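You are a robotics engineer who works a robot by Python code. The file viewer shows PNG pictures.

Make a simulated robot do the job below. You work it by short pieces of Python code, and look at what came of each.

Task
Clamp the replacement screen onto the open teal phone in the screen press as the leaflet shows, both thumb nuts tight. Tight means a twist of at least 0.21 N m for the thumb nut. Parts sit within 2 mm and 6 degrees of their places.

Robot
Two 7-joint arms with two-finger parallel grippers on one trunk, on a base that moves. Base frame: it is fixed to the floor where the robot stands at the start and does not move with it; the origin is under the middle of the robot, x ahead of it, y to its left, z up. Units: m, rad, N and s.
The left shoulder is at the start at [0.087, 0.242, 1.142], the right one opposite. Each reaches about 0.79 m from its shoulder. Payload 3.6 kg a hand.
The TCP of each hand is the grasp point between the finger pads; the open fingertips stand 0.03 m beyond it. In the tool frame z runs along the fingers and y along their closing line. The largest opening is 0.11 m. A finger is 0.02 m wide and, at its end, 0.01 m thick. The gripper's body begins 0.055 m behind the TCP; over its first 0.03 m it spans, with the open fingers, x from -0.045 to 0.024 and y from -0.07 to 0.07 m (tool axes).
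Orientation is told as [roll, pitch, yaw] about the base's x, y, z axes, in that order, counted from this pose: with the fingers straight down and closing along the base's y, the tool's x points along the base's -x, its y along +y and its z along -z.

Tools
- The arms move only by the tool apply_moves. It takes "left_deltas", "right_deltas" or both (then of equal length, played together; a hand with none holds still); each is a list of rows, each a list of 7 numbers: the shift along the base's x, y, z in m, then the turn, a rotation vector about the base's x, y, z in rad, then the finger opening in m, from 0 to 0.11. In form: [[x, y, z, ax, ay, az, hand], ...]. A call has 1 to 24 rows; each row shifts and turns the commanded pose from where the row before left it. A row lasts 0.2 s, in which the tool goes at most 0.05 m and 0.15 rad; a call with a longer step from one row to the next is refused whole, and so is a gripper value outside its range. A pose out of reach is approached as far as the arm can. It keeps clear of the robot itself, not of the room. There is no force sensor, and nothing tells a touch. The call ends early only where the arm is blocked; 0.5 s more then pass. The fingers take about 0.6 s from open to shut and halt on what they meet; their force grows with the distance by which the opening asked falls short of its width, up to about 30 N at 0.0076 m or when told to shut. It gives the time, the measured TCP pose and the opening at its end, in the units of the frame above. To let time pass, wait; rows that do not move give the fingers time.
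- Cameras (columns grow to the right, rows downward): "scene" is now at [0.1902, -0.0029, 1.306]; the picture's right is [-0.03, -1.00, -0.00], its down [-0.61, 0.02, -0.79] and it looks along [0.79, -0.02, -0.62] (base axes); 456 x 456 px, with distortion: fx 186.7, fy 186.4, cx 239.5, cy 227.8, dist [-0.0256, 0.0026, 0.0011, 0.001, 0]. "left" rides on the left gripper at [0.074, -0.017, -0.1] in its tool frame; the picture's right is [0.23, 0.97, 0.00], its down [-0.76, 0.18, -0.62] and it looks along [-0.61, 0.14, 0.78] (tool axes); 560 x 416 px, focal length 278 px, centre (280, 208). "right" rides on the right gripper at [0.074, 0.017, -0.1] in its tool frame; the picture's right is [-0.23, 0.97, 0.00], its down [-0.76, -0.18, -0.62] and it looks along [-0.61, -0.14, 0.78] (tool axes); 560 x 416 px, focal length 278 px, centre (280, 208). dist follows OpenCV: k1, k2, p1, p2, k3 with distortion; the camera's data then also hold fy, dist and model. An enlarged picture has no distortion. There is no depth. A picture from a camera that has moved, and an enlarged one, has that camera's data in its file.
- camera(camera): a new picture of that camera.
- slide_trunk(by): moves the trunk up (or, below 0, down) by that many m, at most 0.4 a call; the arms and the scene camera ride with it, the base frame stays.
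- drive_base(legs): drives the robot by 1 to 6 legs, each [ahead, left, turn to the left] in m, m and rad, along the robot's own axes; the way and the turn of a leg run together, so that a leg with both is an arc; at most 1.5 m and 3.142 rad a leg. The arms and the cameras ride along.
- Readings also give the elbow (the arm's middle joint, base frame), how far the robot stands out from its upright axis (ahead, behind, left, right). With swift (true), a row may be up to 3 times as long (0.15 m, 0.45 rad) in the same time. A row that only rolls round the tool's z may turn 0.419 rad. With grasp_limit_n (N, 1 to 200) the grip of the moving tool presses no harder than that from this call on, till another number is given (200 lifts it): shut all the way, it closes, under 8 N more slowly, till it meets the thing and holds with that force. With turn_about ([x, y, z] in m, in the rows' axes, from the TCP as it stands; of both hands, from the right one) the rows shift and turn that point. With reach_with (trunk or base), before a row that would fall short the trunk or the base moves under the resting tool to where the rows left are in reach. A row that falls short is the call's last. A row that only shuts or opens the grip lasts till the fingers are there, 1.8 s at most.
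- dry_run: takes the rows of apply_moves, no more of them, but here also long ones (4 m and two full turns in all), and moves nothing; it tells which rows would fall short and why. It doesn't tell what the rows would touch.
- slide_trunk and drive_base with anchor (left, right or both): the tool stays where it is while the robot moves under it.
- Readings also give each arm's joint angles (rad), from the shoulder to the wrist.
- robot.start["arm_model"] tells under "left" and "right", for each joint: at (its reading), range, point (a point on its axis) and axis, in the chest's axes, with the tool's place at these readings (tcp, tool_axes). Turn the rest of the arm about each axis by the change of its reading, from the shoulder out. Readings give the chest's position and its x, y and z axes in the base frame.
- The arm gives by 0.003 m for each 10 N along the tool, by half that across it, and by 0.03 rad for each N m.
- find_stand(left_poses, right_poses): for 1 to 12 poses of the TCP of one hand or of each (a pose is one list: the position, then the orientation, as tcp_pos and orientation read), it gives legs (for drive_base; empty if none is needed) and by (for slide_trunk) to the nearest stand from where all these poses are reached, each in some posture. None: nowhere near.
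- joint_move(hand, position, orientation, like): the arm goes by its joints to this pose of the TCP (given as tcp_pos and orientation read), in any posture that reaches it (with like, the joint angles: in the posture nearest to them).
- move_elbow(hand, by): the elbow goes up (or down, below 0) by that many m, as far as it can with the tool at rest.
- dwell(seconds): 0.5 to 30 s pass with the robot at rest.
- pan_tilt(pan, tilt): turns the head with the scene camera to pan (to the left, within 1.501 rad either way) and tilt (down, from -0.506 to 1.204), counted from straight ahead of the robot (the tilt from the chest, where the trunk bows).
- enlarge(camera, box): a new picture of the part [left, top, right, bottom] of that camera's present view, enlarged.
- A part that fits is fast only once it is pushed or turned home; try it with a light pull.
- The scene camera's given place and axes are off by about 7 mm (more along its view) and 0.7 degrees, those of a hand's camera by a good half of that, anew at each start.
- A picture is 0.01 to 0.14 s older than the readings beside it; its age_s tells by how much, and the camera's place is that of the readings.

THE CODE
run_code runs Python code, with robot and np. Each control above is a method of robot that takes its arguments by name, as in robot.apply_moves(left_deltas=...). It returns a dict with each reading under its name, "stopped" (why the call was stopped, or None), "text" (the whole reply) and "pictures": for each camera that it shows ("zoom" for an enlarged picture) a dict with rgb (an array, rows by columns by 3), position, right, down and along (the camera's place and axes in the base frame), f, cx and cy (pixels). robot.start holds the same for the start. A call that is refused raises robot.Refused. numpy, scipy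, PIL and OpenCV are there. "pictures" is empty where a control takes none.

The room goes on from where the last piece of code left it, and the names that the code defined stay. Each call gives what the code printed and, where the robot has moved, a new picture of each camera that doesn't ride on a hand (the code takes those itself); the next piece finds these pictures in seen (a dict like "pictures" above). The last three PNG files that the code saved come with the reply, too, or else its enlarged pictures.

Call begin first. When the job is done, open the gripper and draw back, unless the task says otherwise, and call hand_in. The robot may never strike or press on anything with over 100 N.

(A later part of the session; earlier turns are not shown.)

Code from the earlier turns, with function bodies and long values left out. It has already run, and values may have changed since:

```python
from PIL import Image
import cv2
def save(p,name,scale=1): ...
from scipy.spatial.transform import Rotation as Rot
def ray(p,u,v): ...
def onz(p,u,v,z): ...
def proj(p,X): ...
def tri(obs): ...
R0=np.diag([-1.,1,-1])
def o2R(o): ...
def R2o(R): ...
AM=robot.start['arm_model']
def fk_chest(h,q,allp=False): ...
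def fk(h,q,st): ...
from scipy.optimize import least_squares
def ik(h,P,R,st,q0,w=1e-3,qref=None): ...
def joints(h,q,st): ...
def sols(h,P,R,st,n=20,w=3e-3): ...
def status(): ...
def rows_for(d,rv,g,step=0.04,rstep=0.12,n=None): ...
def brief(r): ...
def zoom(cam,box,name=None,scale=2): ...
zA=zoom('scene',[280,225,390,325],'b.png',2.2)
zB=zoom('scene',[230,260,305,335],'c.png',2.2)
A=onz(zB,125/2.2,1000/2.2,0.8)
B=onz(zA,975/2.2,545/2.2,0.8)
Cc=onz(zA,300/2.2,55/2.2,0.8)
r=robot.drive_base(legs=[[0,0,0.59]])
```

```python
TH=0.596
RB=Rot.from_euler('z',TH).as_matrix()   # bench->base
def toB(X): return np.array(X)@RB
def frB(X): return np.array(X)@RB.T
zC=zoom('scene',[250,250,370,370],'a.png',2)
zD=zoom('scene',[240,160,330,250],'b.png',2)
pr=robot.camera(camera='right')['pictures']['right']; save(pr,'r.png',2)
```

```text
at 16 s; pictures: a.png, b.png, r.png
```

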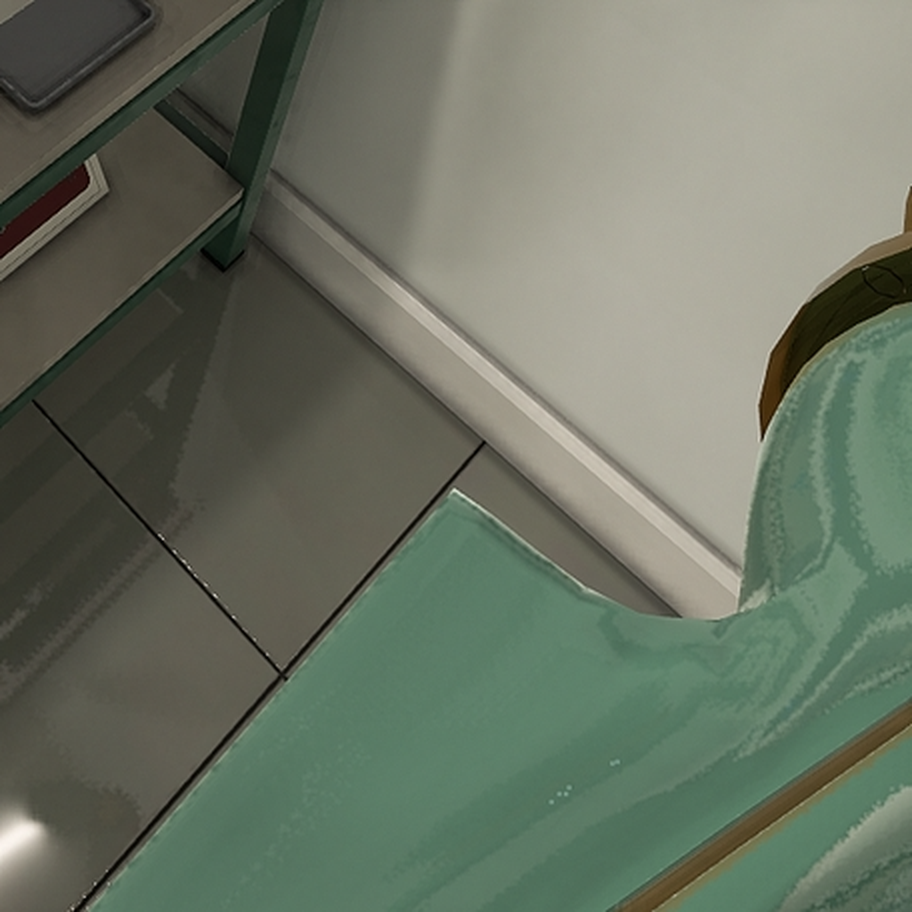

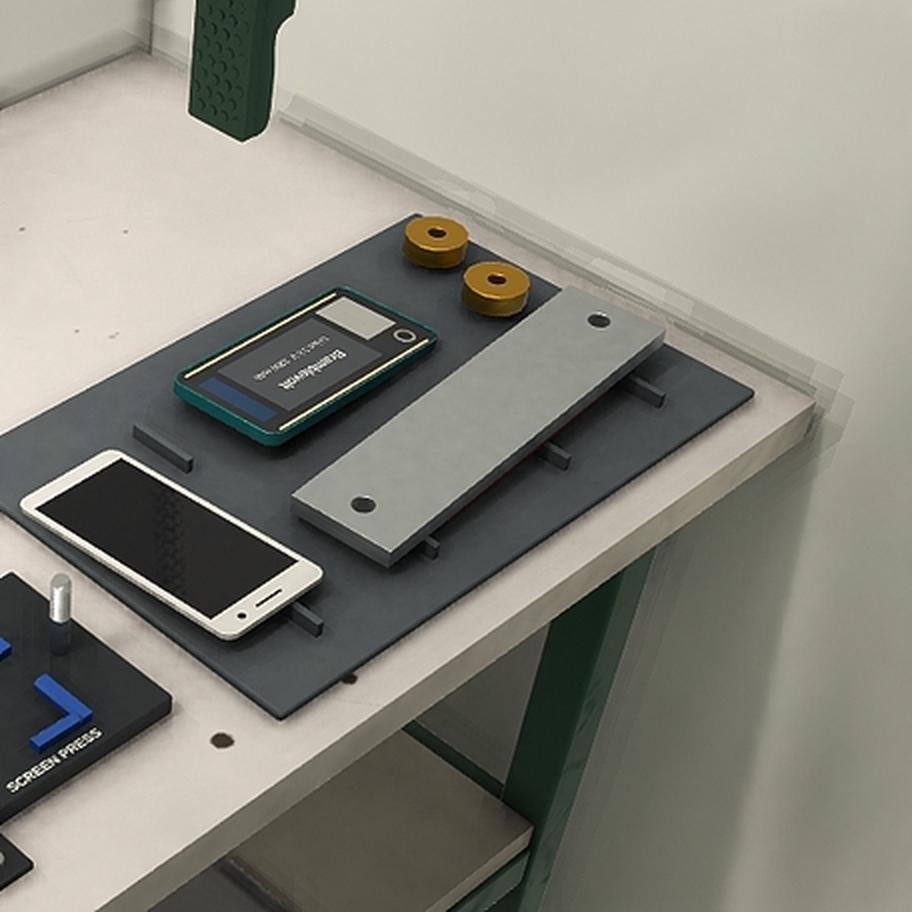

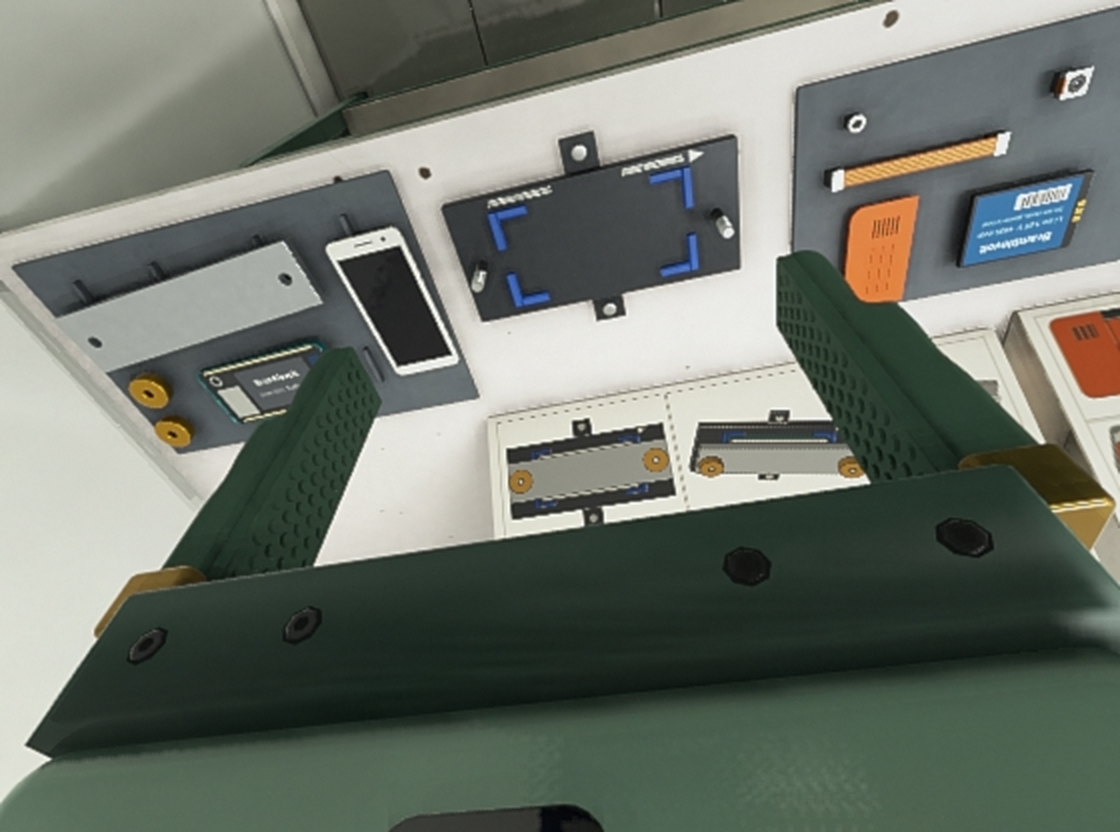

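```python
for n,(a,b) in dict(nut1=((172,434),(437,232)),nut2=((148,393),(497,279)),holeR=((94,342),(598,319)),holeL=((285,279),(364,504)),benchhole=((425,173),(222,740)),ring=((216,380),(404,336)),
   matFR=((12,266),(753,393)),matFL=((388,171),(281,717)),scrcam=((383,239),(241,615)),studR=((476,288),(60,581)),railend=((344,215),(321,624))).items():
    X,e=tri([(pr,a[0]/2,a[1]/2),(zD,b[0]/2,b[1]/2)]); print(n,toB(X),e)
print(toB(onz(zC,485/2,443/2,0)),toB(onz(zC,680/2,617/2,0)),toB(onz(zC,262/2,240/2,0)),toB(onz(zC,228/2,270/2,0)))
print(toB(onz(zD,815/2,403/2,0.8)),toB(onz(zD,148/2,52/2,0.8)))
for z in (0.06,0.08,0.1): print(toB(onz(zC,500/2,368/2,z)))
```

```text
nut1 [ 0.6202 -0.7339  0.7993] [array([1.2, 0.1]), array([ 1.9, -0.6])]
nut2 [ 0.5708 -0.7162  0.8054] [array([1.5, 0. ]), array([ 2.2, -0.9])]
holeR [ 0.5116 -0.7086  0.8184] [array([ 2.1, -0. ]), array([ 2.8, -1.4])]
holeL [ 0.5025 -0.5442  0.8077] [array([0.2, 0.1]), array([0.4, 0. ])]
benchhole [ 0.459  -0.4189  0.7931] [array([-0.7, -0.5]), array([-1.6, -0.1])]
ring [ 0.5781 -0.6612  0.7945] [array([0.9, 0.2]), array([ 1.5, -0.3])]
matFR [ 0.4478 -0.7396  0.7997] [array([ 2.2, -0. ]), array([ 2.5, -1.5])]
matFL [ 0.4516 -0.4423  0.7949] [array([-0.6, -0.4]), array([-1.2,  0. ])]
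scrcam [ 0.4916 -0.4615  0.8057] [array([-0.4, -0.2]), array([-0.9,  0. ])]
studR [ 0.5313 -0.4029  0.8311] [array([-1.1, -0.9]), array([-2.6, -0.6])]
railend [ 0.4694 -0.4813  0.8046] [array([-0.7, -0.4]), array([-1.4,  0.1])]
[ 0.1937 -0.7616  0.    ] [ 0.0044 -0.762   0.    ] [ 0.457  -0.7645  0.    ] [ 0.4581 -0.7132  0.    ]
[ 0.4262 -0.7497  0.8   ] [ 0.8405 -0.7504  0.8   ]
[ 0.2215 -0.7968  0.06  ]
[ 0.2205 -0.7848  0.08  ]
[ 0.2196 -0.7728  0.1   ]
at 16 s; pictures: none, as the robot has not moved
```

```python
st=robot.pan_tilt(pan=0,tilt=1.2)
ps=robot.camera(camera='scene')['pictures']['scene']; save(ps,'s.png',2)
def fake_state(a,b,dz=0,head=TH):
    Rz=Rot.from_euler('z',head).as_matrix()
    C=Rz@Rot.from_euler('y',0.1888).as_matrix().T
    C=Rz@np.array([[0.9823,0,-0.1875],[0,1,0],[0.1875,0,0.9823]]).T
    return {'chest axes':C.T,'chest position':frB([a,b,0])+Rz@np.array([0.067,0,1.145+dz])}
def Rb(yaw,tilt=0):  # tool rotation, yaw relative to the bench; tilt about tool y
    return RB@Rot.from_euler('z',yaw).as_matrix()@R0@Rot.from_euler('y',tilt).as_matrix()
fs=fake_state(0.07,-0.27)
for name,P,yaw in [('phone',(0.585,-0.61,0.83),-np.pi/2),('press',(0.527,-0.32,0.84),-np.pi/2),('nut1',(0.62,-0.725,0.83),-np.pi/2)]:
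    print(name)
    for q in sols('right',frB(P),Rb(yaw),fs,n=15):
        J=toB(joints('right',q,fs)); print(q,J[3],J[4],J[5])
```

```text
phone
[ 1.1879  0.9531 -1.1521  1.6182  1.8337 -1.8461  2.7584] [ 0.3327 -0.7505  1.0421] [ 0.4239 -0.7213  1.0287] [ 0.5849 -0.6102  1.0198]
[ 1.9511 -0.4014  2.2562  1.6174 -1.4466 -1.129   0.7812] [ 0.4501 -0.4104  1.1799] [ 0.5116 -0.4673  1.1316] [ 0.585  -0.6103  1.0198]
[-0.9139  2.555   0.3173  1.6187  2.353  -0.7727  2.2531] [ 0.4048 -0.6767  1.2366] [ 0.4777 -0.6661  1.174 ] [ 0.5848 -0.6101  1.0199]
[-0.9098  2.5656  0.3035  1.6185 -1.1673  0.7612 -1.2977] [ 0.4059 -0.6742  1.2382] [ 0.4785 -0.6643  1.1752] [ 0.5848 -0.6101  1.0199]
[ 1.6558  0.9766 -1.8148  1.6181 -2.0747  1.4769 -1.3368] [ 0.3524 -0.7543  1.1142] [ 0.4386 -0.7241  1.0825] [ 0.585  -0.6101  1.0198]
[ 2.124  -0.2175  2.5656  1.6171  0.8523  0.8293 -2.762 ] [ 0.4526 -0.4597  1.2287] [ 0.5134 -0.504   1.1681] [ 0.5852 -0.61    1.0199]
press
[ 0.9681  0.211  -0.9492  1.7386  2.8623  2.6203 -1.5464] [ 0.3861 -0.5538  0.9331] [ 0.4464 -0.4805  0.9514] [ 0.5269 -0.3201  1.0298]
[ 1.9933  0.1902 -2.23    1.7382 -1.7038  1.0983 -0.4521] [ 0.4624 -0.5479  1.1964] [ 0.5027 -0.4761  1.1457] [ 0.5271 -0.3201  1.0299]
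nut1
[ 1.0702  0.9014 -0.8056  1.2224  1.7629 -1.9532  2.3615] [ 0.3311 -0.7432  1.0236] [ 0.4265 -0.7551  1.0139] [ 0.6199 -0.7251  1.0198]
[ 2.0339  0.1304  2.5656  1.2222  0.4929  0.9528 -2.682 ] [ 0.4584 -0.5679  1.2015] [ 0.5268 -0.6169  1.1539] [ 0.6201 -0.725   1.0199]
[ 1.3623 -0.1501  1.3374  1.2223 -0.5171 -1.9352  1.1767] [ 0.4471 -0.493   1.0269] [ 0.5179 -0.558   1.0165] [ 0.62   -0.725   1.0198]
[-1.0638  2.3716  0.4524  1.2242  2.5007 -1.0277  1.922 ] [ 0.3854 -0.7197  1.1898] [ 0.4692 -0.7364  1.1447] [ 0.6197 -0.725   1.0199]
[-1.002   2.516   0.1825  1.2241 -0.8184  0.8944 -1.8933] [ 0.4044 -0.69    1.2102] [ 0.4842 -0.7131  1.1608] [ 0.6197 -0.725   1.0199]
[ 1.6328  0.9964 -1.7877  1.2231 -1.9512  1.4756 -1.7709] [ 0.3471 -0.7581  1.111 ] [ 0.4391 -0.7667  1.0827] [ 0.6199 -0.7251  1.0198]
[ 1.137  -0.05    0.9429  1.2359  1.5465  2.2825  3.002 ] [ 0.4202 -0.5196  0.9732] [ 0.4962 -0.5793  0.9747] [ 0.6178 -0.7255  1.0212]
at 18 s; pictures: scene, s.png
```

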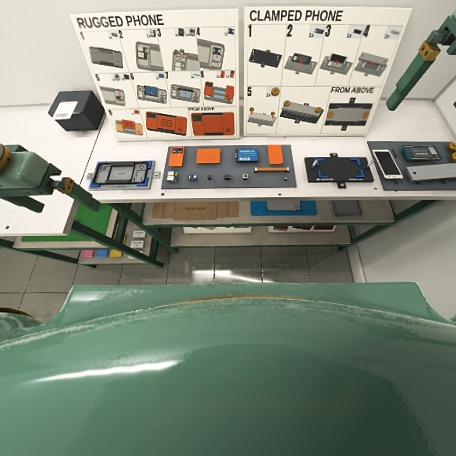

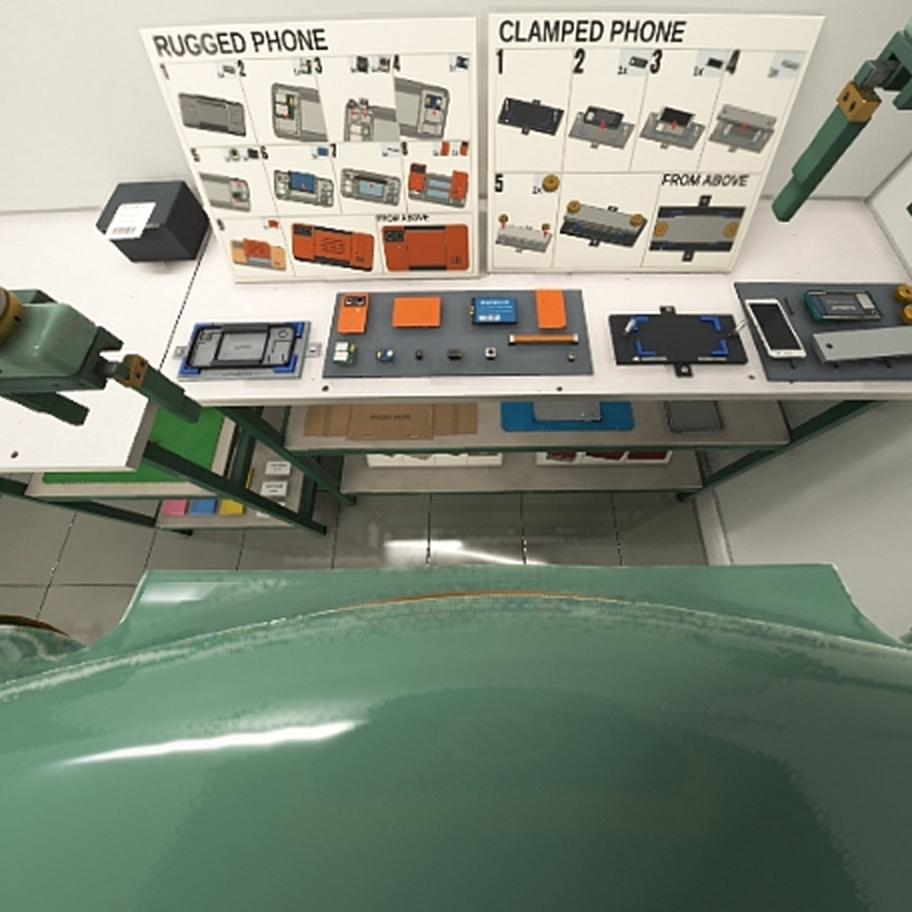

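```python
LIM=np.array(AM['right']['range'])
def ik_wall(P,R,fs,q0,bmin=-0.66,h='right',wq=2e-3,qref=None):
    C=np.array(fs['chest axes']).T; c=np.array(fs['chest position'])
    lim=np.array(AM[h]['range']); qref=lim.mean(1) if qref is None else np.array(qref)
    def f(q):
        p,r_,pts,_=fk_chest(h,q,True); J=toB(pts@C.T+c)
        m=np.minimum(q-lim[:,0],lim[:,1]-q)
        return np.r_[C@p+c-P,0.3*Rot.from_matrix(C@r_@R.T).as_rotvec(),wq*(q-qref),0.1*np.minimum(0,J[3:5,1]-bmin),0.02*np.minimum(0,m-0.35)]
    s=least_squares(f,np.clip(q0,lim[:,0]+1e-3,lim[:,1]-1e-3),bounds=(lim[:,0],lim[:,1]),max_nfev=80)
    return s.x,np.linalg.norm(s.fun[:6])
keys=[('phone',(0.585,-0.61,0.83),np.pi/2,0),('phone',(0.585,-0.61,0.83),-np.pi/2,0),('screen',(0.54,-0.47,0.83),0,0),('press',(0.527,-0.32,0.84),-np.pi/2,0),('press',(0.527,-0.32,0.84),np.pi/2,0),('studL',(0.53,-0.235,0.87),0,0),('studR',(0.53,-0.40,0.87),0,0),('nut1',(0.62,-0.725,0.83),-np.pi/2,-0.3)]
print(toB(Rb(-np.pi/2,-0.3)[:,2]))
for (a,b,dz) in [(0.07,-0.2,0),(0.07,-0.13,0),(0.07,-0.13,-0.1),(0.07,-0.13,0.08)]:
  fs=fake_state(a,b,dz); print('==',a,b,dz)
  for q0 in ([1.3,0.7,-1.3,1.6,1.9,-1.9,1.5],[1.8,0.5,-2.0,1.6,-1.9,1.3,-1.5]):
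    for name,P,yaw,t in keys:
        q,e=ik_wall(frB(P),Rb(yaw,t),fs,q0); J=toB(joints('right',q,fs))
        print(name.ljust(7),'%5.2f'%yaw,'%.3f'%e,np.round(q,2),np.round(J[3],2),np.round(J[4],2))
    print()
```

```text
[ 0.     -0.2955 -0.9553]
== 0.07 -0.2 0
phone    1.57 0.000 [ 0.8   0.83 -0.47  1.51  1.75 -2.22 -0.51] [ 0.3  -0.66  0.98] [ 0.4  -0.66  0.98]
phone   -1.57 0.000 [ 0.81  0.84 -0.49  1.51  1.75 -2.21  2.63] [ 0.3  -0.67  0.98] [ 0.4  -0.66  0.98]
screen   0.00 0.000 [ 1.02  0.88 -1.01  1.87  1.82 -2.04  1.52] [ 0.33 -0.67  1.01] [ 0.41 -0.62  1.  ]
press   -1.57 0.002 [ 2.21  0.18 -2.57  1.85  2.14 -0.74  3.  ] [ 0.45 -0.48  1.26] [ 0.49 -0.43  1.19]
press    1.57 0.000 [ 1.4   0.58 -1.49  1.86  1.85 -1.87  0.3 ] [ 0.42 -0.59  1.05] [ 0.47 -0.51  1.03]
studL    0.00 0.000 [ 1.64  0.32 -1.69  1.73  1.97 -1.72  1.95] [ 0.46 -0.51  1.1 ] [ 0.5  -0.43  1.09]
studR    0.00 0.000 [ 1.49  0.81 -1.5   1.95  1.93 -1.84  1.72] [ 0.38 -0.65  1.08] [ 0.45 -0.58  1.07]
nut1    -1.57 0.000 [ 0.96  0.18  0.55  1.17  0.23 -2.15  1.64] [ 0.39 -0.51  0.94] [ 0.47 -0.56  0.95]

phone    1.57 0.190 [ 1.87  0.92 -2.57  1.82 -2.75  0.6  -3.  ] [ 0.36 -0.68  1.14] [ 0.41 -0.65  1.06]
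phone   -1.57 0.000 [ 1.95  1.   -2.26  1.51 -1.76  1.24 -1.47] [ 0.34 -0.69  1.16] [ 0.43 -0.68  1.12]
screen   0.00 0.000 [ 1.94  0.85 -2.22  1.87 -1.95  1.23 -2.5 ] [ 0.38 -0.66  1.16] [ 0.45 -0.61  1.12]
press   -1.57 0.000 [ 1.95  0.44 -2.19  1.86 -1.87  1.19 -0.54] [ 0.45 -0.55  1.18] [ 0.49 -0.48  1.13]
press    1.57 0.058 [ 2.21  0.16 -2.57  2.06 -1.92  0.67 -3.  ] [ 0.45 -0.48  1.26] [ 0.47 -0.42  1.18]
studL    0.00 0.000 [ 2.07  0.15 -2.22  1.73 -1.61  1.12 -2.06] [ 0.46 -0.47  1.22] [ 0.5  -0.39  1.17]
studR    0.00 0.000 [ 2.05  0.69 -2.22  1.95 -1.87  1.26 -2.31] [ 0.41 -0.62  1.2 ] [ 0.46 -0.56  1.15]
nut1    -1.57 0.000 [ 1.86  0.92 -2.25  1.17 -1.95  1.32 -1.65] [ 0.36 -0.68  1.14] [ 0.45 -0.69  1.11]

== 0.07 -0.13 0
phone    1.57 0.000 [ 0.93  1.   -0.69  1.35  1.78 -1.96 -0.78] [ 0.3  -0.63  1.02] [ 0.39 -0.64  1.01]
phone   -1.57 0.000 [ 1.01  1.05 -0.84  1.35  1.82 -1.87  2.34] [ 0.3  -0.63  1.04] [ 0.39 -0.64  1.03]
screen   0.00 0.000 [ 1.07  1.06 -1.08  1.82  1.82 -1.85  1.27] [ 0.3  -0.63  1.04] [ 0.39 -0.59  1.03]
press   -1.57 0.002 [ 2.16  0.49 -2.5   1.92  1.97 -0.91  3.  ] [ 0.43 -0.5   1.23] [ 0.48 -0.45  1.17]
press    1.57 0.000 [ 1.31  0.77 -1.37  1.93  1.84 -1.9   0.17] [ 0.38 -0.57  1.04] [ 0.44 -0.5   1.03]
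studL    0.00 0.000 [ 1.62  0.54 -1.66  1.86  1.94 -1.75  1.87] [ 0.44 -0.51  1.1 ] [ 0.48 -0.42  1.08]
studR    0.00 0.000 [ 1.34  0.99 -1.32  1.96  1.93 -1.9   1.55] [ 0.34 -0.62  1.07] [ 0.41 -0.56  1.06]
nut1    -1.57 0.000 [ 1.07  0.34  0.61  0.9   0.12 -1.94  1.47] [ 0.39 -0.49  0.98] [ 0.47 -0.55  0.97]

phone    1.57 0.205 [ 1.77  1.08 -2.57  1.54 -2.86  0.2  -3.  ] [ 0.32 -0.64  1.12] [ 0.38 -0.64  1.04]
phone   -1.57 0.000 [ 1.5   1.14 -1.59  1.35 -2.07  1.54 -1.8 ] [ 0.31 -0.64  1.1 ] [ 0.4  -0.65  1.07]
screen   0.00 0.000 [ 1.95  1.02 -2.22  1.82 -1.94  1.26 -2.72] [ 0.34 -0.63  1.16] [ 0.42 -0.59  1.11]
press   -1.57 0.000 [ 1.86  0.71 -2.07  1.93 -2.03  1.34 -0.73] [ 0.41 -0.55  1.15] [ 0.47 -0.49  1.11]
press    1.57 0.077 [ 2.18  0.38 -2.57  2.15 -2.16  0.81 -3.  ] [ 0.44 -0.47  1.24] [ 0.46 -0.42  1.17]
studL    0.00 0.000 [ 2.06  0.38 -2.22  1.86 -1.74  1.17 -2.12] [ 0.45 -0.47  1.21] [ 0.49 -0.39  1.17]
studR    0.00 0.000 [ 1.91  0.95 -2.04  1.96 -2.03  1.45 -2.57] [ 0.36 -0.61  1.16] [ 0.43 -0.55  1.13]
nut1    -1.57 0.000 [ 1.68  0.96 -1.97  0.9  -2.02  1.38 -1.94] [ 0.36 -0.61  1.11] [ 0.44 -0.65  1.09]

== 0.07 -0.13 -0.1
phone    1.57 0.000 [ 1.2   1.11 -0.84  1.43  2.07 -2.19 -0.59] [ 0.3  -0.64  0.97] [ 0.4  -0.65  0.98]
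phone   -1.57 0.000 [ 1.35  1.15 -1.07  1.43  2.09 -2.06  2.49] [ 0.3  -0.65  1.  ] [ 0.4  -0.65  1.  ]
screen   0.00 0.000 [ 1.43  1.13 -1.23  1.9   2.13 -2.03  1.42] [ 0.31 -0.64  1.  ] [ 0.4 -0.6  1. ]
press   -1.57 0.001 [ 2.4   0.56 -2.43  1.99  2.24 -1.12  2.95] [ 0.39 -0.52  1.19] [ 0.45 -0.46  1.14]
press    1.57 0.000 [ 1.66  0.8  -1.48  2.    2.16 -1.97  0.26] [ 0.39 -0.58  1.02] [ 0.45 -0.5   1.02]
studL    0.00 0.000 [ 1.96  0.54 -1.76  1.89  2.24 -1.73  1.86] [ 0.43 -0.51  1.09] [ 0.48 -0.42  1.09]
studR    0.00 0.000 [ 1.74  1.02 -1.49  1.99  2.25 -2.    1.64] [ 0.34 -0.62  1.04] [ 0.42 -0.56  1.05]
nut1    -1.57 0.000 [ 1.17  0.41  0.45  1.02  0.43 -2.34  1.68] [ 0.4  -0.51  0.91] [ 0.48 -0.56  0.92]

phone    1.57 0.261 [ 1.94  1.12 -2.57  1.71 -2.86  0.37 -3.  ] [ 0.31 -0.65  1.04] [ 0.38 -0.64  0.98]
phone   -1.57 0.000 [ 1.72  1.19 -1.59  1.43 -2.16  1.84 -1.91] [ 0.3  -0.65  1.04] [ 0.4  -0.66  1.03]
screen   0.00 0.001 [ 2.23  1.07 -2.24  1.9  -1.88  1.5  -2.84] [ 0.32 -0.63  1.1 ] [ 0.4  -0.6   1.08]
press   -1.57 0.000 [ 2.06  0.76 -1.98  2.   -1.91  1.55 -0.85] [ 0.39 -0.57  1.1 ] [ 0.45 -0.49  1.08]
press    1.57 0.101 [ 2.47  0.35 -2.57  2.3  -1.96  0.78 -3.  ] [ 0.4  -0.46  1.22] [ 0.43 -0.4   1.15]
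studL    0.00 0.000 [ 2.22  0.45 -2.08  1.89 -1.64  1.4  -2.27] [ 0.42 -0.49  1.16] [ 0.48 -0.41  1.13]
studR    0.00 0.000 [ 2.23  0.95 -2.1   1.99 -1.86  1.6  -2.67] [ 0.34 -0.61  1.12] [ 0.42 -0.55  1.1 ]
nut1    -1.57 0.000 [ 1.95  1.03 -2.04  1.02 -2.11  1.62 -2.05] [ 0.34 -0.63  1.06] [ 0.43 -0.66  1.05]

== 0.07 -0.13 0.08
phone    1.57 0.000 [ 0.78  0.85 -0.54  1.18  1.54 -1.82 -0.96] [ 0.3  -0.6   1.05] [ 0.39 -0.62  1.03]
phone   -1.57 0.000 [ 0.76  0.82 -0.48  1.18  1.51 -1.86  2.18] [ 0.3  -0.59  1.05] [ 0.39 -0.61  1.03]
screen   0.00 0.000 [ 0.83  0.94 -0.95  1.68  1.59 -1.74  1.14] [ 0.29 -0.61  1.07] [ 0.38 -0.58  1.04]
press   -1.57 0.004 [ 1.97  0.4  -2.56  1.78  1.83 -0.75  3.  ] [ 0.45 -0.48  1.26] [ 0.49 -0.43  1.19]
press    1.57 0.000 [ 1.03  0.7  -1.24  1.79  1.59 -1.85  0.03] [ 0.35 -0.55  1.06] [ 0.42 -0.49  1.04]
studL    0.00 0.000 [ 1.27  0.5  -1.46  1.75  1.7  -1.83  1.81] [ 0.41 -0.5   1.09] [ 0.47 -0.42  1.07]
studR    0.00 0.000 [ 1.05  0.91 -1.17  1.85  1.69 -1.82  1.44] [ 0.32 -0.6   1.09] [ 0.4  -0.55  1.07]
nut1    -1.57 0.000 [ 1.06  0.36  0.65  0.61 -0.06 -1.59  1.41] [ 0.39 -0.5   1.06] [ 0.47 -0.55  1.02]

phone    1.57 0.164 [ 1.64  0.99 -2.57  1.41 -2.81  0.13 -3.  ] [ 0.34 -0.62  1.18] [ 0.39 -0.64  1.1 ]
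phone   -1.57 0.000 [ 1.39  1.03 -1.69  1.18 -1.95  1.29 -1.76] [ 0.33 -0.62  1.15] [ 0.41 -0.64  1.11]
screen   0.00 0.000 [ 1.69  0.95 -2.16  1.68 -1.99  1.1  -2.66] [ 0.36 -0.61  1.19] [ 0.43 -0.58  1.14]
press   -1.57 0.000 [ 1.68  0.64 -2.1   1.79 -2.12  1.2  -0.67] [ 0.42 -0.54  1.19] [ 0.47 -0.48  1.13]
press    1.57 0.065 [ 1.94  0.39 -2.57  1.98 -2.29  0.78 -3.  ] [ 0.45 -0.47  1.25] [ 0.48 -0.42  1.17]
studL    0.00 0.000 [ 1.84  0.35 -2.22  1.75 -1.9   1.11 -2.06] [ 0.46 -0.46  1.23] [ 0.5  -0.39  1.17]
studR    0.00 0.000 [ 1.82  0.85 -2.2   1.85 -2.02  1.17 -2.44] [ 0.38 -0.59  1.22] [ 0.44 -0.54  1.17]
nut1    -1.57 0.000 [ 1.46  0.81 -1.95  0.61 -1.85  1.19 -1.98] [ 0.38 -0.58  1.14] [ 0.45 -0.63  1.11]
at 18 s; pictures: none, as the robot has not moved
```

```python
r=robot.drive_base(legs=[[0.085,-0.128,0.012]]); print(r['text'])
st=robot.pan_tilt(pan=-0.6,tilt=0.85)
print(toB(st['right_tcp_pos']),toB(st['right_elbow']),toB(list(st['robot x, y, heading'][:2])+[0]))
```

```text
clock: 19.5
left_tcp_pos: [0.2203, 0.4185, 0.981]
left_orientation: [-0.007, -0.003, 0.594]
left_gripper_width: 0.1099
left_joint angles: [2.138, 1.546, -1.829, 2.421, 2.335, -2.004, 1.543]
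left_elbow: [-0.0648, 0.471, 1.1477]
right_tcp_pos: [0.6963, -0.0615, 1.0944]
right_orientation: [0.0, -0.001, 0.597]
right_gripper_width: 0.1099
right_joint angles: [2.075, 1.07, -1.499, 1.876, 2.707, -2.356, 1.726]
right_elbow: [0.6327, -0.3286, 1.1992]
trunk travel left (down, up): [-0.258, 0.505]
robot x, y, heading: [0.1418, -0.0573, 0.593]
stands out: [0.51, 0.319, 0.619, 0.569]
chest position: [0.198, -0.0181, 1.1454]
chest axes: [[0.8141, 0.5495, -0.1878], [-0.5594, 0.8289, 0.0003], [0.1559, 0.1048, 0.9822]]
head pan, tilt: [0.0, 1.201]
[ 0.5405 -0.4416  1.0954] [ 0.3392 -0.6271  1.1992] [ 0.085  -0.1268  0.    ]
at 21 s; pictures: scene
```

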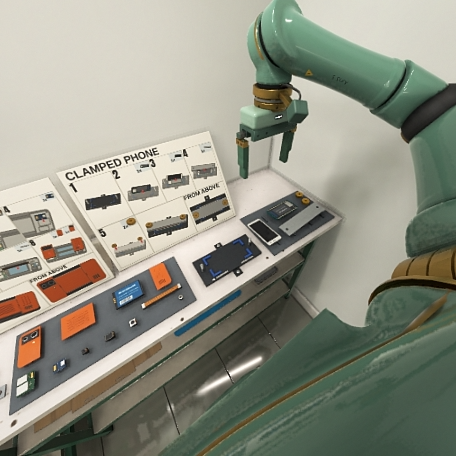

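```python
import pickle,time
rs=[robot.dwell(seconds=0.5) for i in range(4)]
print([x['right_tcp_pos'] for x in rs],[x['right_orientation'] for x in rs])
cmd={'P':np.mean([x['right_tcp_pos'] for x in rs],0),'R':o2R(np.mean([x['right_orientation'] for x in rs],0)),'g':0.11,'yaw':0.0}
last=rs[-1]; LOG=[]
def yaw_of(R):
    M=RB.T@R@R0.T; return np.arctan2(M[1,0],M[0,0])
def show(r):
    P=toB(r['right_tcp_pos']); R=o2R(r['right_orientation'])
    e=toB(Rot.from_matrix(R@cmd['R'].T).as_rotvec())
    extra=[(k,r[k]) for k in r if ('reach' in k or 'block' in k)]
    print('t%.0f'%r['clock'],'P',np.round(P,4),'err mm',np.round((P-toB(cmd['P']))*1e3,1),'rot',np.round(e,3),'yaw %.3f'%yaw_of(R),'w',r['right_gripper_width'],'q',np.round(r['right_joint angles'],2),'out',r['stands out'][3],'ch z',r['chest position'][2],r['stopped'] or '',extra or '')
def send(rows,quiet=False,**kw):
    global last
    for i in range(0,len(rows),24):
        ch=[[float(x) for x in row] for row in rows[i:i+24]]
        r=robot.apply_moves(right_deltas=ch,**kw); last=r
        for row in ch:
            cmd['P']=cmd['P']+np.array(row[:3]); cmd['R']=Rot.from_rotvec(row[3:6]).as_matrix()@cmd['R']; cmd['g']=row[6]; cmd['yaw']+=row[5]
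        LOG.append((cmd['P'].copy(),cmd['R'].copy(),r['right_tcp_pos'],r['right_orientation']))
        bad=r['stopped'] or any('out of reach' in k for k in r)
        if bad: show(r); raise RuntimeError('move cut short')
    if not quiet: show(r)
    return r
def plan(P=None,yaw=None,tilt=0,g=None,step=0.03,rstep=0.12,R=None):
    P=cmd['P'] if P is None else frB(P); g=cmd['g'] if g is None else g
    d=P-cmd['P']
    if yaw is None and R is None: Rs=lambda s:cmd['R']; ang=0
    else:
        y0=cmd['yaw']+((yaw_of(cmd['R'])-cmd['yaw']+np.pi)%(2*np.pi)-np.pi); cmd['yaw']=y0
        Rt=Rb(yaw,tilt) if R is None else R
        Rz=lambda a:Rot.from_euler('z',a).as_matrix()
        dy=yaw-y0
        rest=Rot.from_matrix((Rz(dy)@cmd['R']).T@Rt).as_rotvec()
        Rs=lambda s:Rz(dy*s)@cmd['R']@Rot.from_rotvec(rest*s).as_matrix()
        ang=np.hypot(dy,np.linalg.norm(rest))
    n=int(max(1,np.ceil(np.linalg.norm(d)/step),np.ceil(ang/rstep)))
    return [list(d/n)+list(Rot.from_matrix(Rs((i+1)/n)@Rs(i/n).T).as_rotvec())+[g] for i in range(n)]
def go(P=None,yaw=None,tilt=0,g=None,step=0.03,rstep=0.12,quiet=False,R=None,**kw):
    rows=plan(P,yaw,tilt,g,step,rstep,R)
    if len(rows)>1:
        t=robot.dry_run(right_deltas=[[float(x) for x in row] for row in rows[:24]])['text']
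        if 'every row is in reach' not in t: raise RuntimeError(t)
    return send(rows,quiet,**kw)
def here(): return toB(cmd['P'])
def rel(d,**kw): return go(here()+np.array(d),**kw)
def grip(g,n=1,**kw): return send([[0,0,0,0,0,0,g]]*n,**kw)
def snap(cam='right',box=None):
    r=robot.camera(camera=cam) if box is None else robot.enlarge(camera=cam,box=[int(b) for b in box])
    p=dict(r['pictures'][cam if box is None else 'zoom'])
    p.update(cam=cam,cP=cmd['P'].copy(),cR=cmd['R'].copy(),mP=np.array(last['right_tcp_pos']),mR=o2R(last['right_orientation']))
    return p
go((0.53,-0.32,0.95),0)
p=snap(); save(p,'r.png',2)
print(p['mR'].T@(p['position']-p['mP']), p['mR'].T@p['right'],p['mR'].T@p['down'],p['mR'].T@p['along'])
z=snap('right',[140,0,420,208]); save(z,'z.png',2); print(z['rgb'].shape,z['f'],z['cx'],z['cy'],z['position'],p['position'])
```

```text
[[0.6953, -0.062, 1.0954], [0.6953, -0.062, 1.0954], [0.6953, -0.062, 1.0954], [0.6953, -0.062, 1.0954]] [[0.0, -0.001, 0.597], [0.0, -0.001, 0.597], [0.0, -0.001, 0.597], [0.0, -0.001, 0.597]]
t25 P [ 0.5295 -0.32    0.9501] err mm [-0.5  0.   0.1] rot [-0.002 -0.     0.001] yaw 0.001 w 0.1099 q [ 1.72  0.83 -1.52  2.05  2.19 -1.96  1.86] out 0.516 ch z 1.1456  
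[ 0.0742  0.0172 -0.1005] [-0.2291  0.9734  0.0018] [-0.7622 -0.1783 -0.6223] [-0.6055 -0.144   0.7827]
(416, 560, 3) 555.7 280.0 416.0 [0.5466 0.0051 1.0506] [0.5466 0.0051 1.0506]
at 25 s; pictures: scene, r.png, z.png
```

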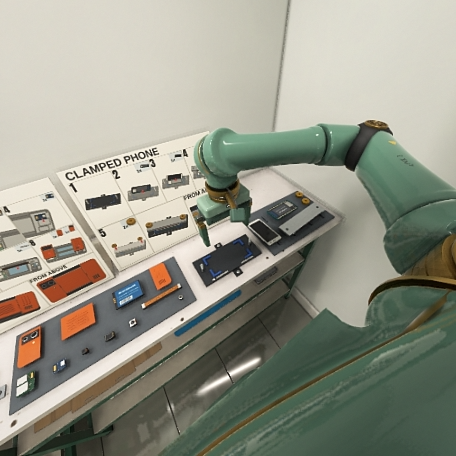

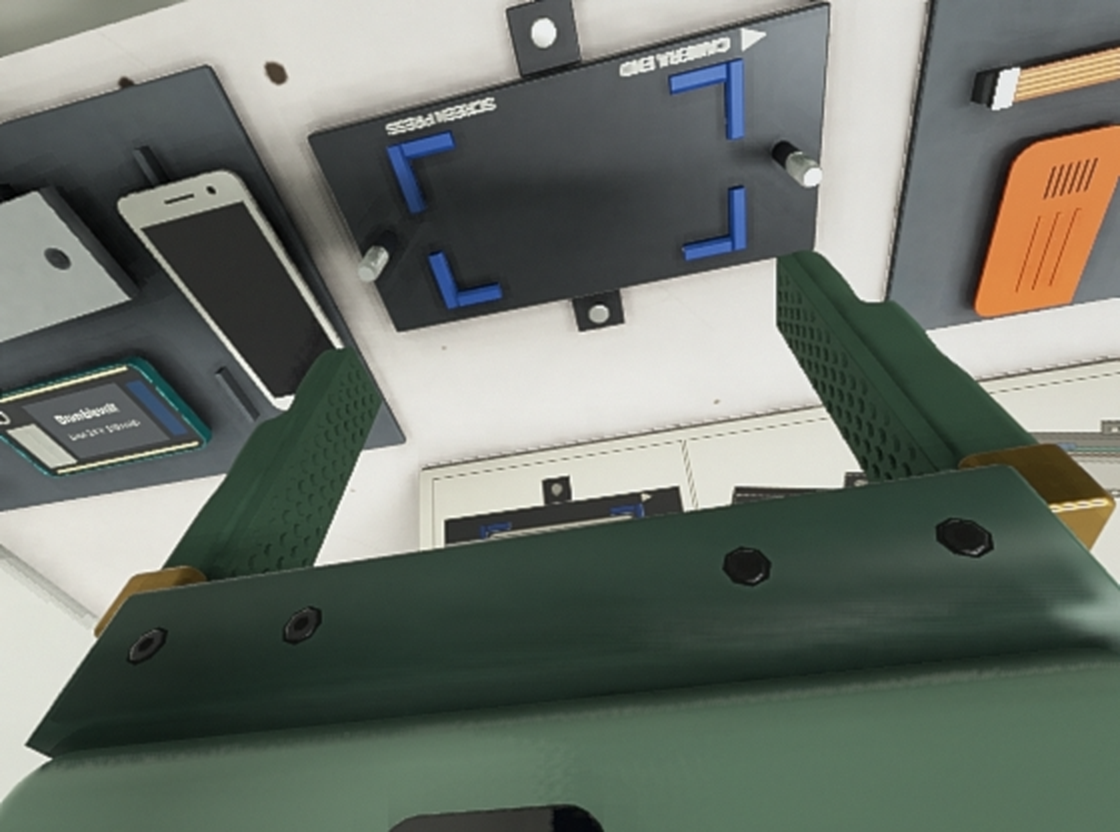

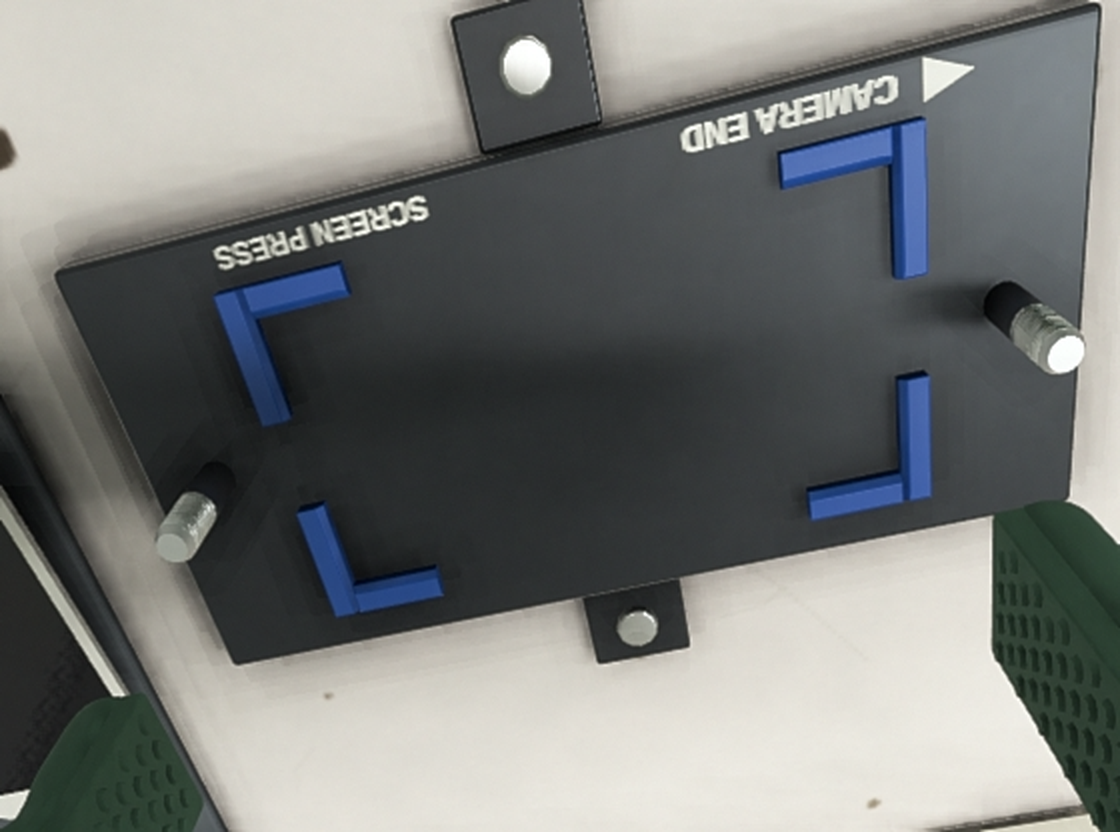

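```python
def mosaic(k=2,rows=None,cam='right',cols=None):
    W,H=(560,416) if cam!='scene' else (456,456)
    w,h=W//k,H//k; rows=range(k) if rows is None else rows; cols=range(k) if cols is None else cols
    big=np.zeros((H*k,W*k,3),np.uint8); base=None
    for i in rows:
        for j in cols:
            p=snap(cam,[j*w,i*h,(j+1)*w,(i+1)*h]); big[i*H:(i+1)*H,j*W:(j+1)*W]=p['rgb']
            if base is None: base=dict(p); base['cx']=p['cx']+j*W; base['cy']=p['cy']+i*H
    base['rgb']=big; return base
V=[]
def view(P,yaw,tilt=0,R=None):
    go(P,yaw,tilt,R=R); V.append(mosaic(2)); 
V.append(mosaic(2))
view((0.53,-0.32,0.94),-0.9)
view((0.50,-0.32,0.90),0)
view((0.53,-0.32,0.93),0,0.35)
view((0.52,-0.32,0.93),0,-0.3)
view((0.53,-0.32,0.95),np.pi/2)
view((0.53,-0.32,0.90),np.pi/2)
view((0.53,-0.33,0.93),np.pi/2,0.35)
view((0.51,-0.32,0.94),np.pi)
Image.fromarray(np.vstack([np.hstack([cv2.resize(v['rgb'],(448,333),interpolation=cv2.INTER_AREA) for v in V[i*3:i*3+3]]) for i in range(3)])).save('a.png')
print(V[0]['cx'],V[0]['cy'],V[0]['f'])
```

```text
t27 P [ 0.5296 -0.3196  0.9398] err mm [-0.4  0.4 -0.2] rot [ 0.002  0.004 -0.003] yaw -0.903 w 0.1099 q [ 1.8   0.83 -1.66  2.05  2.14 -1.82  2.69] out 0.517 ch z 1.1461  
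t29 P [ 0.4997 -0.3196  0.8988] err mm [-0.3  0.4 -1.2] rot [-0.002 -0.     0.002] yaw 0.002 w 0.1099 q [ 1.58  0.87 -1.55  2.15  2.   -1.86  1.88] out 0.523 ch z 1.1455  
t30 P [ 0.53   -0.3192  0.9296] err mm [-0.   0.8 -0.4] rot [ 0.002  0.001 -0.002] yaw -0.001 w 0.1099 q [ 1.72  0.72 -1.62  1.76  2.53 -2.07  1.74] out 0.492 ch z 1.1455  
t32 P [ 0.5203 -0.3198  0.9302] err mm [0.3 0.2 0.2] rot [-0.002 -0.002 -0.001] yaw -0.000 w 0.1099 q [ 1.6   0.92 -1.51  2.31  1.74 -1.86  1.98] out 0.535 ch z 1.1456  
t36 P [ 0.5297 -0.3212  0.9492] err mm [-0.3 -1.2 -0.8] rot [-0.001  0.005 -0.006] yaw 1.565 w 0.1099 q [ 1.6   0.83 -1.39  2.05  2.21 -2.07  0.35] out 0.518 ch z 1.1455  
t36 P [ 0.5305 -0.3197  0.8987] err mm [ 0.5  0.3 -1.3] rot [-0.001  0.005 -0.006] yaw 1.565 w 0.1099 q [ 1.46  0.82 -1.39  2.03  2.04 -1.99  0.28] out 0.516 ch z 1.1456  
t37 P [ 0.5289 -0.3297  0.93  ] err mm [-1.1  0.3 -0. ] rot [ 0.    -0.001  0.003] yaw 1.573 w 0.1099 q [ 1.75  0.66 -1.67  2.    2.27 -2.29  0.59] out 0.473 ch z 1.1455  
t41 P [ 0.5088 -0.3213  0.9396] err mm [-1.2 -1.3 -0.4] rot [ 0.004  0.003 -0.003] yaw 3.138 w 0.1099 q [ 1.31  0.8  -1.09  2.13  2.27 -2.36 -1.02] out 0.519 ch z 1.146  
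560.0 416.0 555.7
at 41 s; pictures: scene, a.png
```

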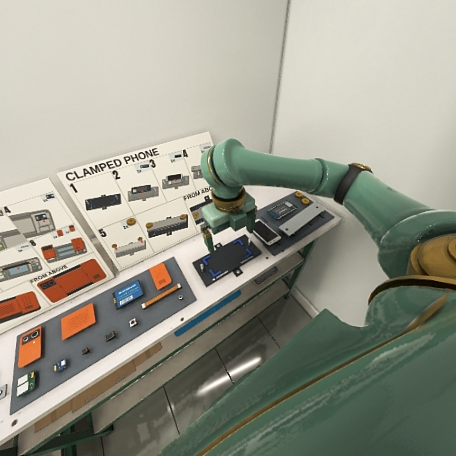

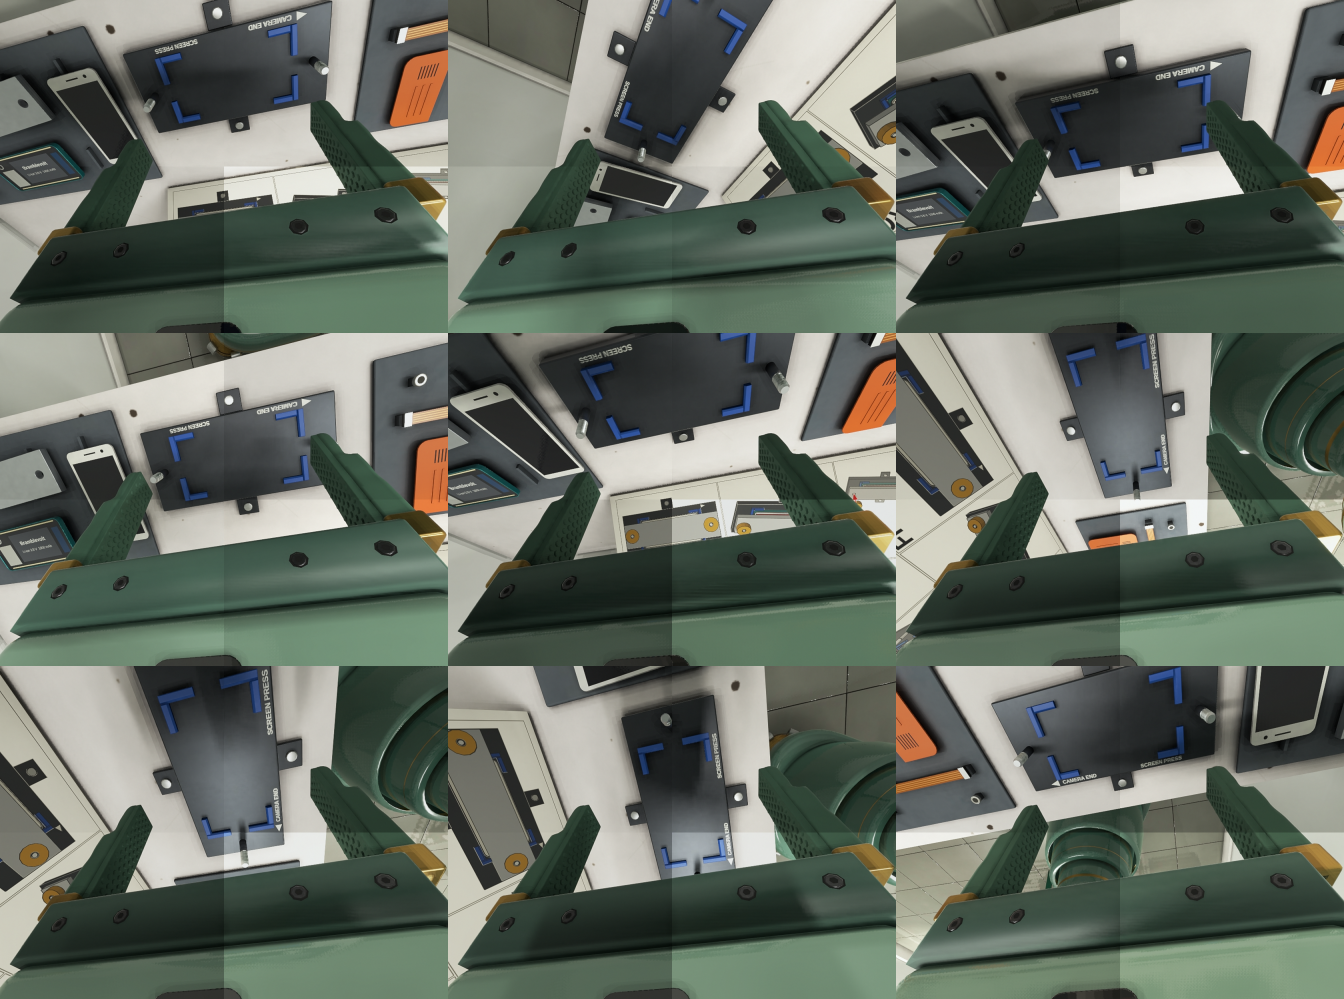

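```python
view((0.52,-0.46,0.93),np.pi)
view((0.53,-0.46,0.93),np.pi/2)
view((0.53,-0.47,0.93),0)
view((0.54,-0.53,0.93),0)
print(toB(last['right_elbow']))
Image.fromarray(V[-1]['rgb']).save('a.png');Image.fromarray(V[-4]['rgb']).save('b.png');Image.fromarray(V[-3]['rgb']).save('c.png')
```

```text
t42 P [ 0.5207 -0.4606  0.93  ] err mm [ 0.7 -0.6 -0. ] rot [ 0.004  0.001 -0.003] yaw 3.138 w 0.1099 q [ 1.06  1.12 -0.8   2.05  2.2  -2.27 -1.52] out 0.59 ch z 1.1447  
t45 P [ 0.5304 -0.4601  0.9308] err mm [ 0.4 -0.1  0.8] rot [ 0.001  0.002 -0.003] yaw 1.568 w 0.1099 q [ 1.28  1.16 -1.07  2.01  2.15 -2.11 -0.05] out 0.591 ch z 1.1447  
t48 P [ 0.5304 -0.4688  0.9279] err mm [ 0.4  1.2 -2.1] rot [-0.004  0.001 -0.008] yaw -0.008 w 0.1099 q [ 1.44  1.21 -1.26  2.01  2.13 -2.    1.44] out 0.594 ch z 1.1447  
t50 P [ 0.5409 -0.5296  0.9292] err mm [ 0.9  0.4 -0.8] rot [-0.005  0.001 -0.004] yaw -0.004 w 0.1099 q [ 1.4   1.28 -1.22  1.87  2.13 -1.97  1.22] out 0.602 ch z 1.1447  
[ 0.2816 -0.6606  1.1117]
at 50 s; pictures: scene, a.png, b.png, c.png
```

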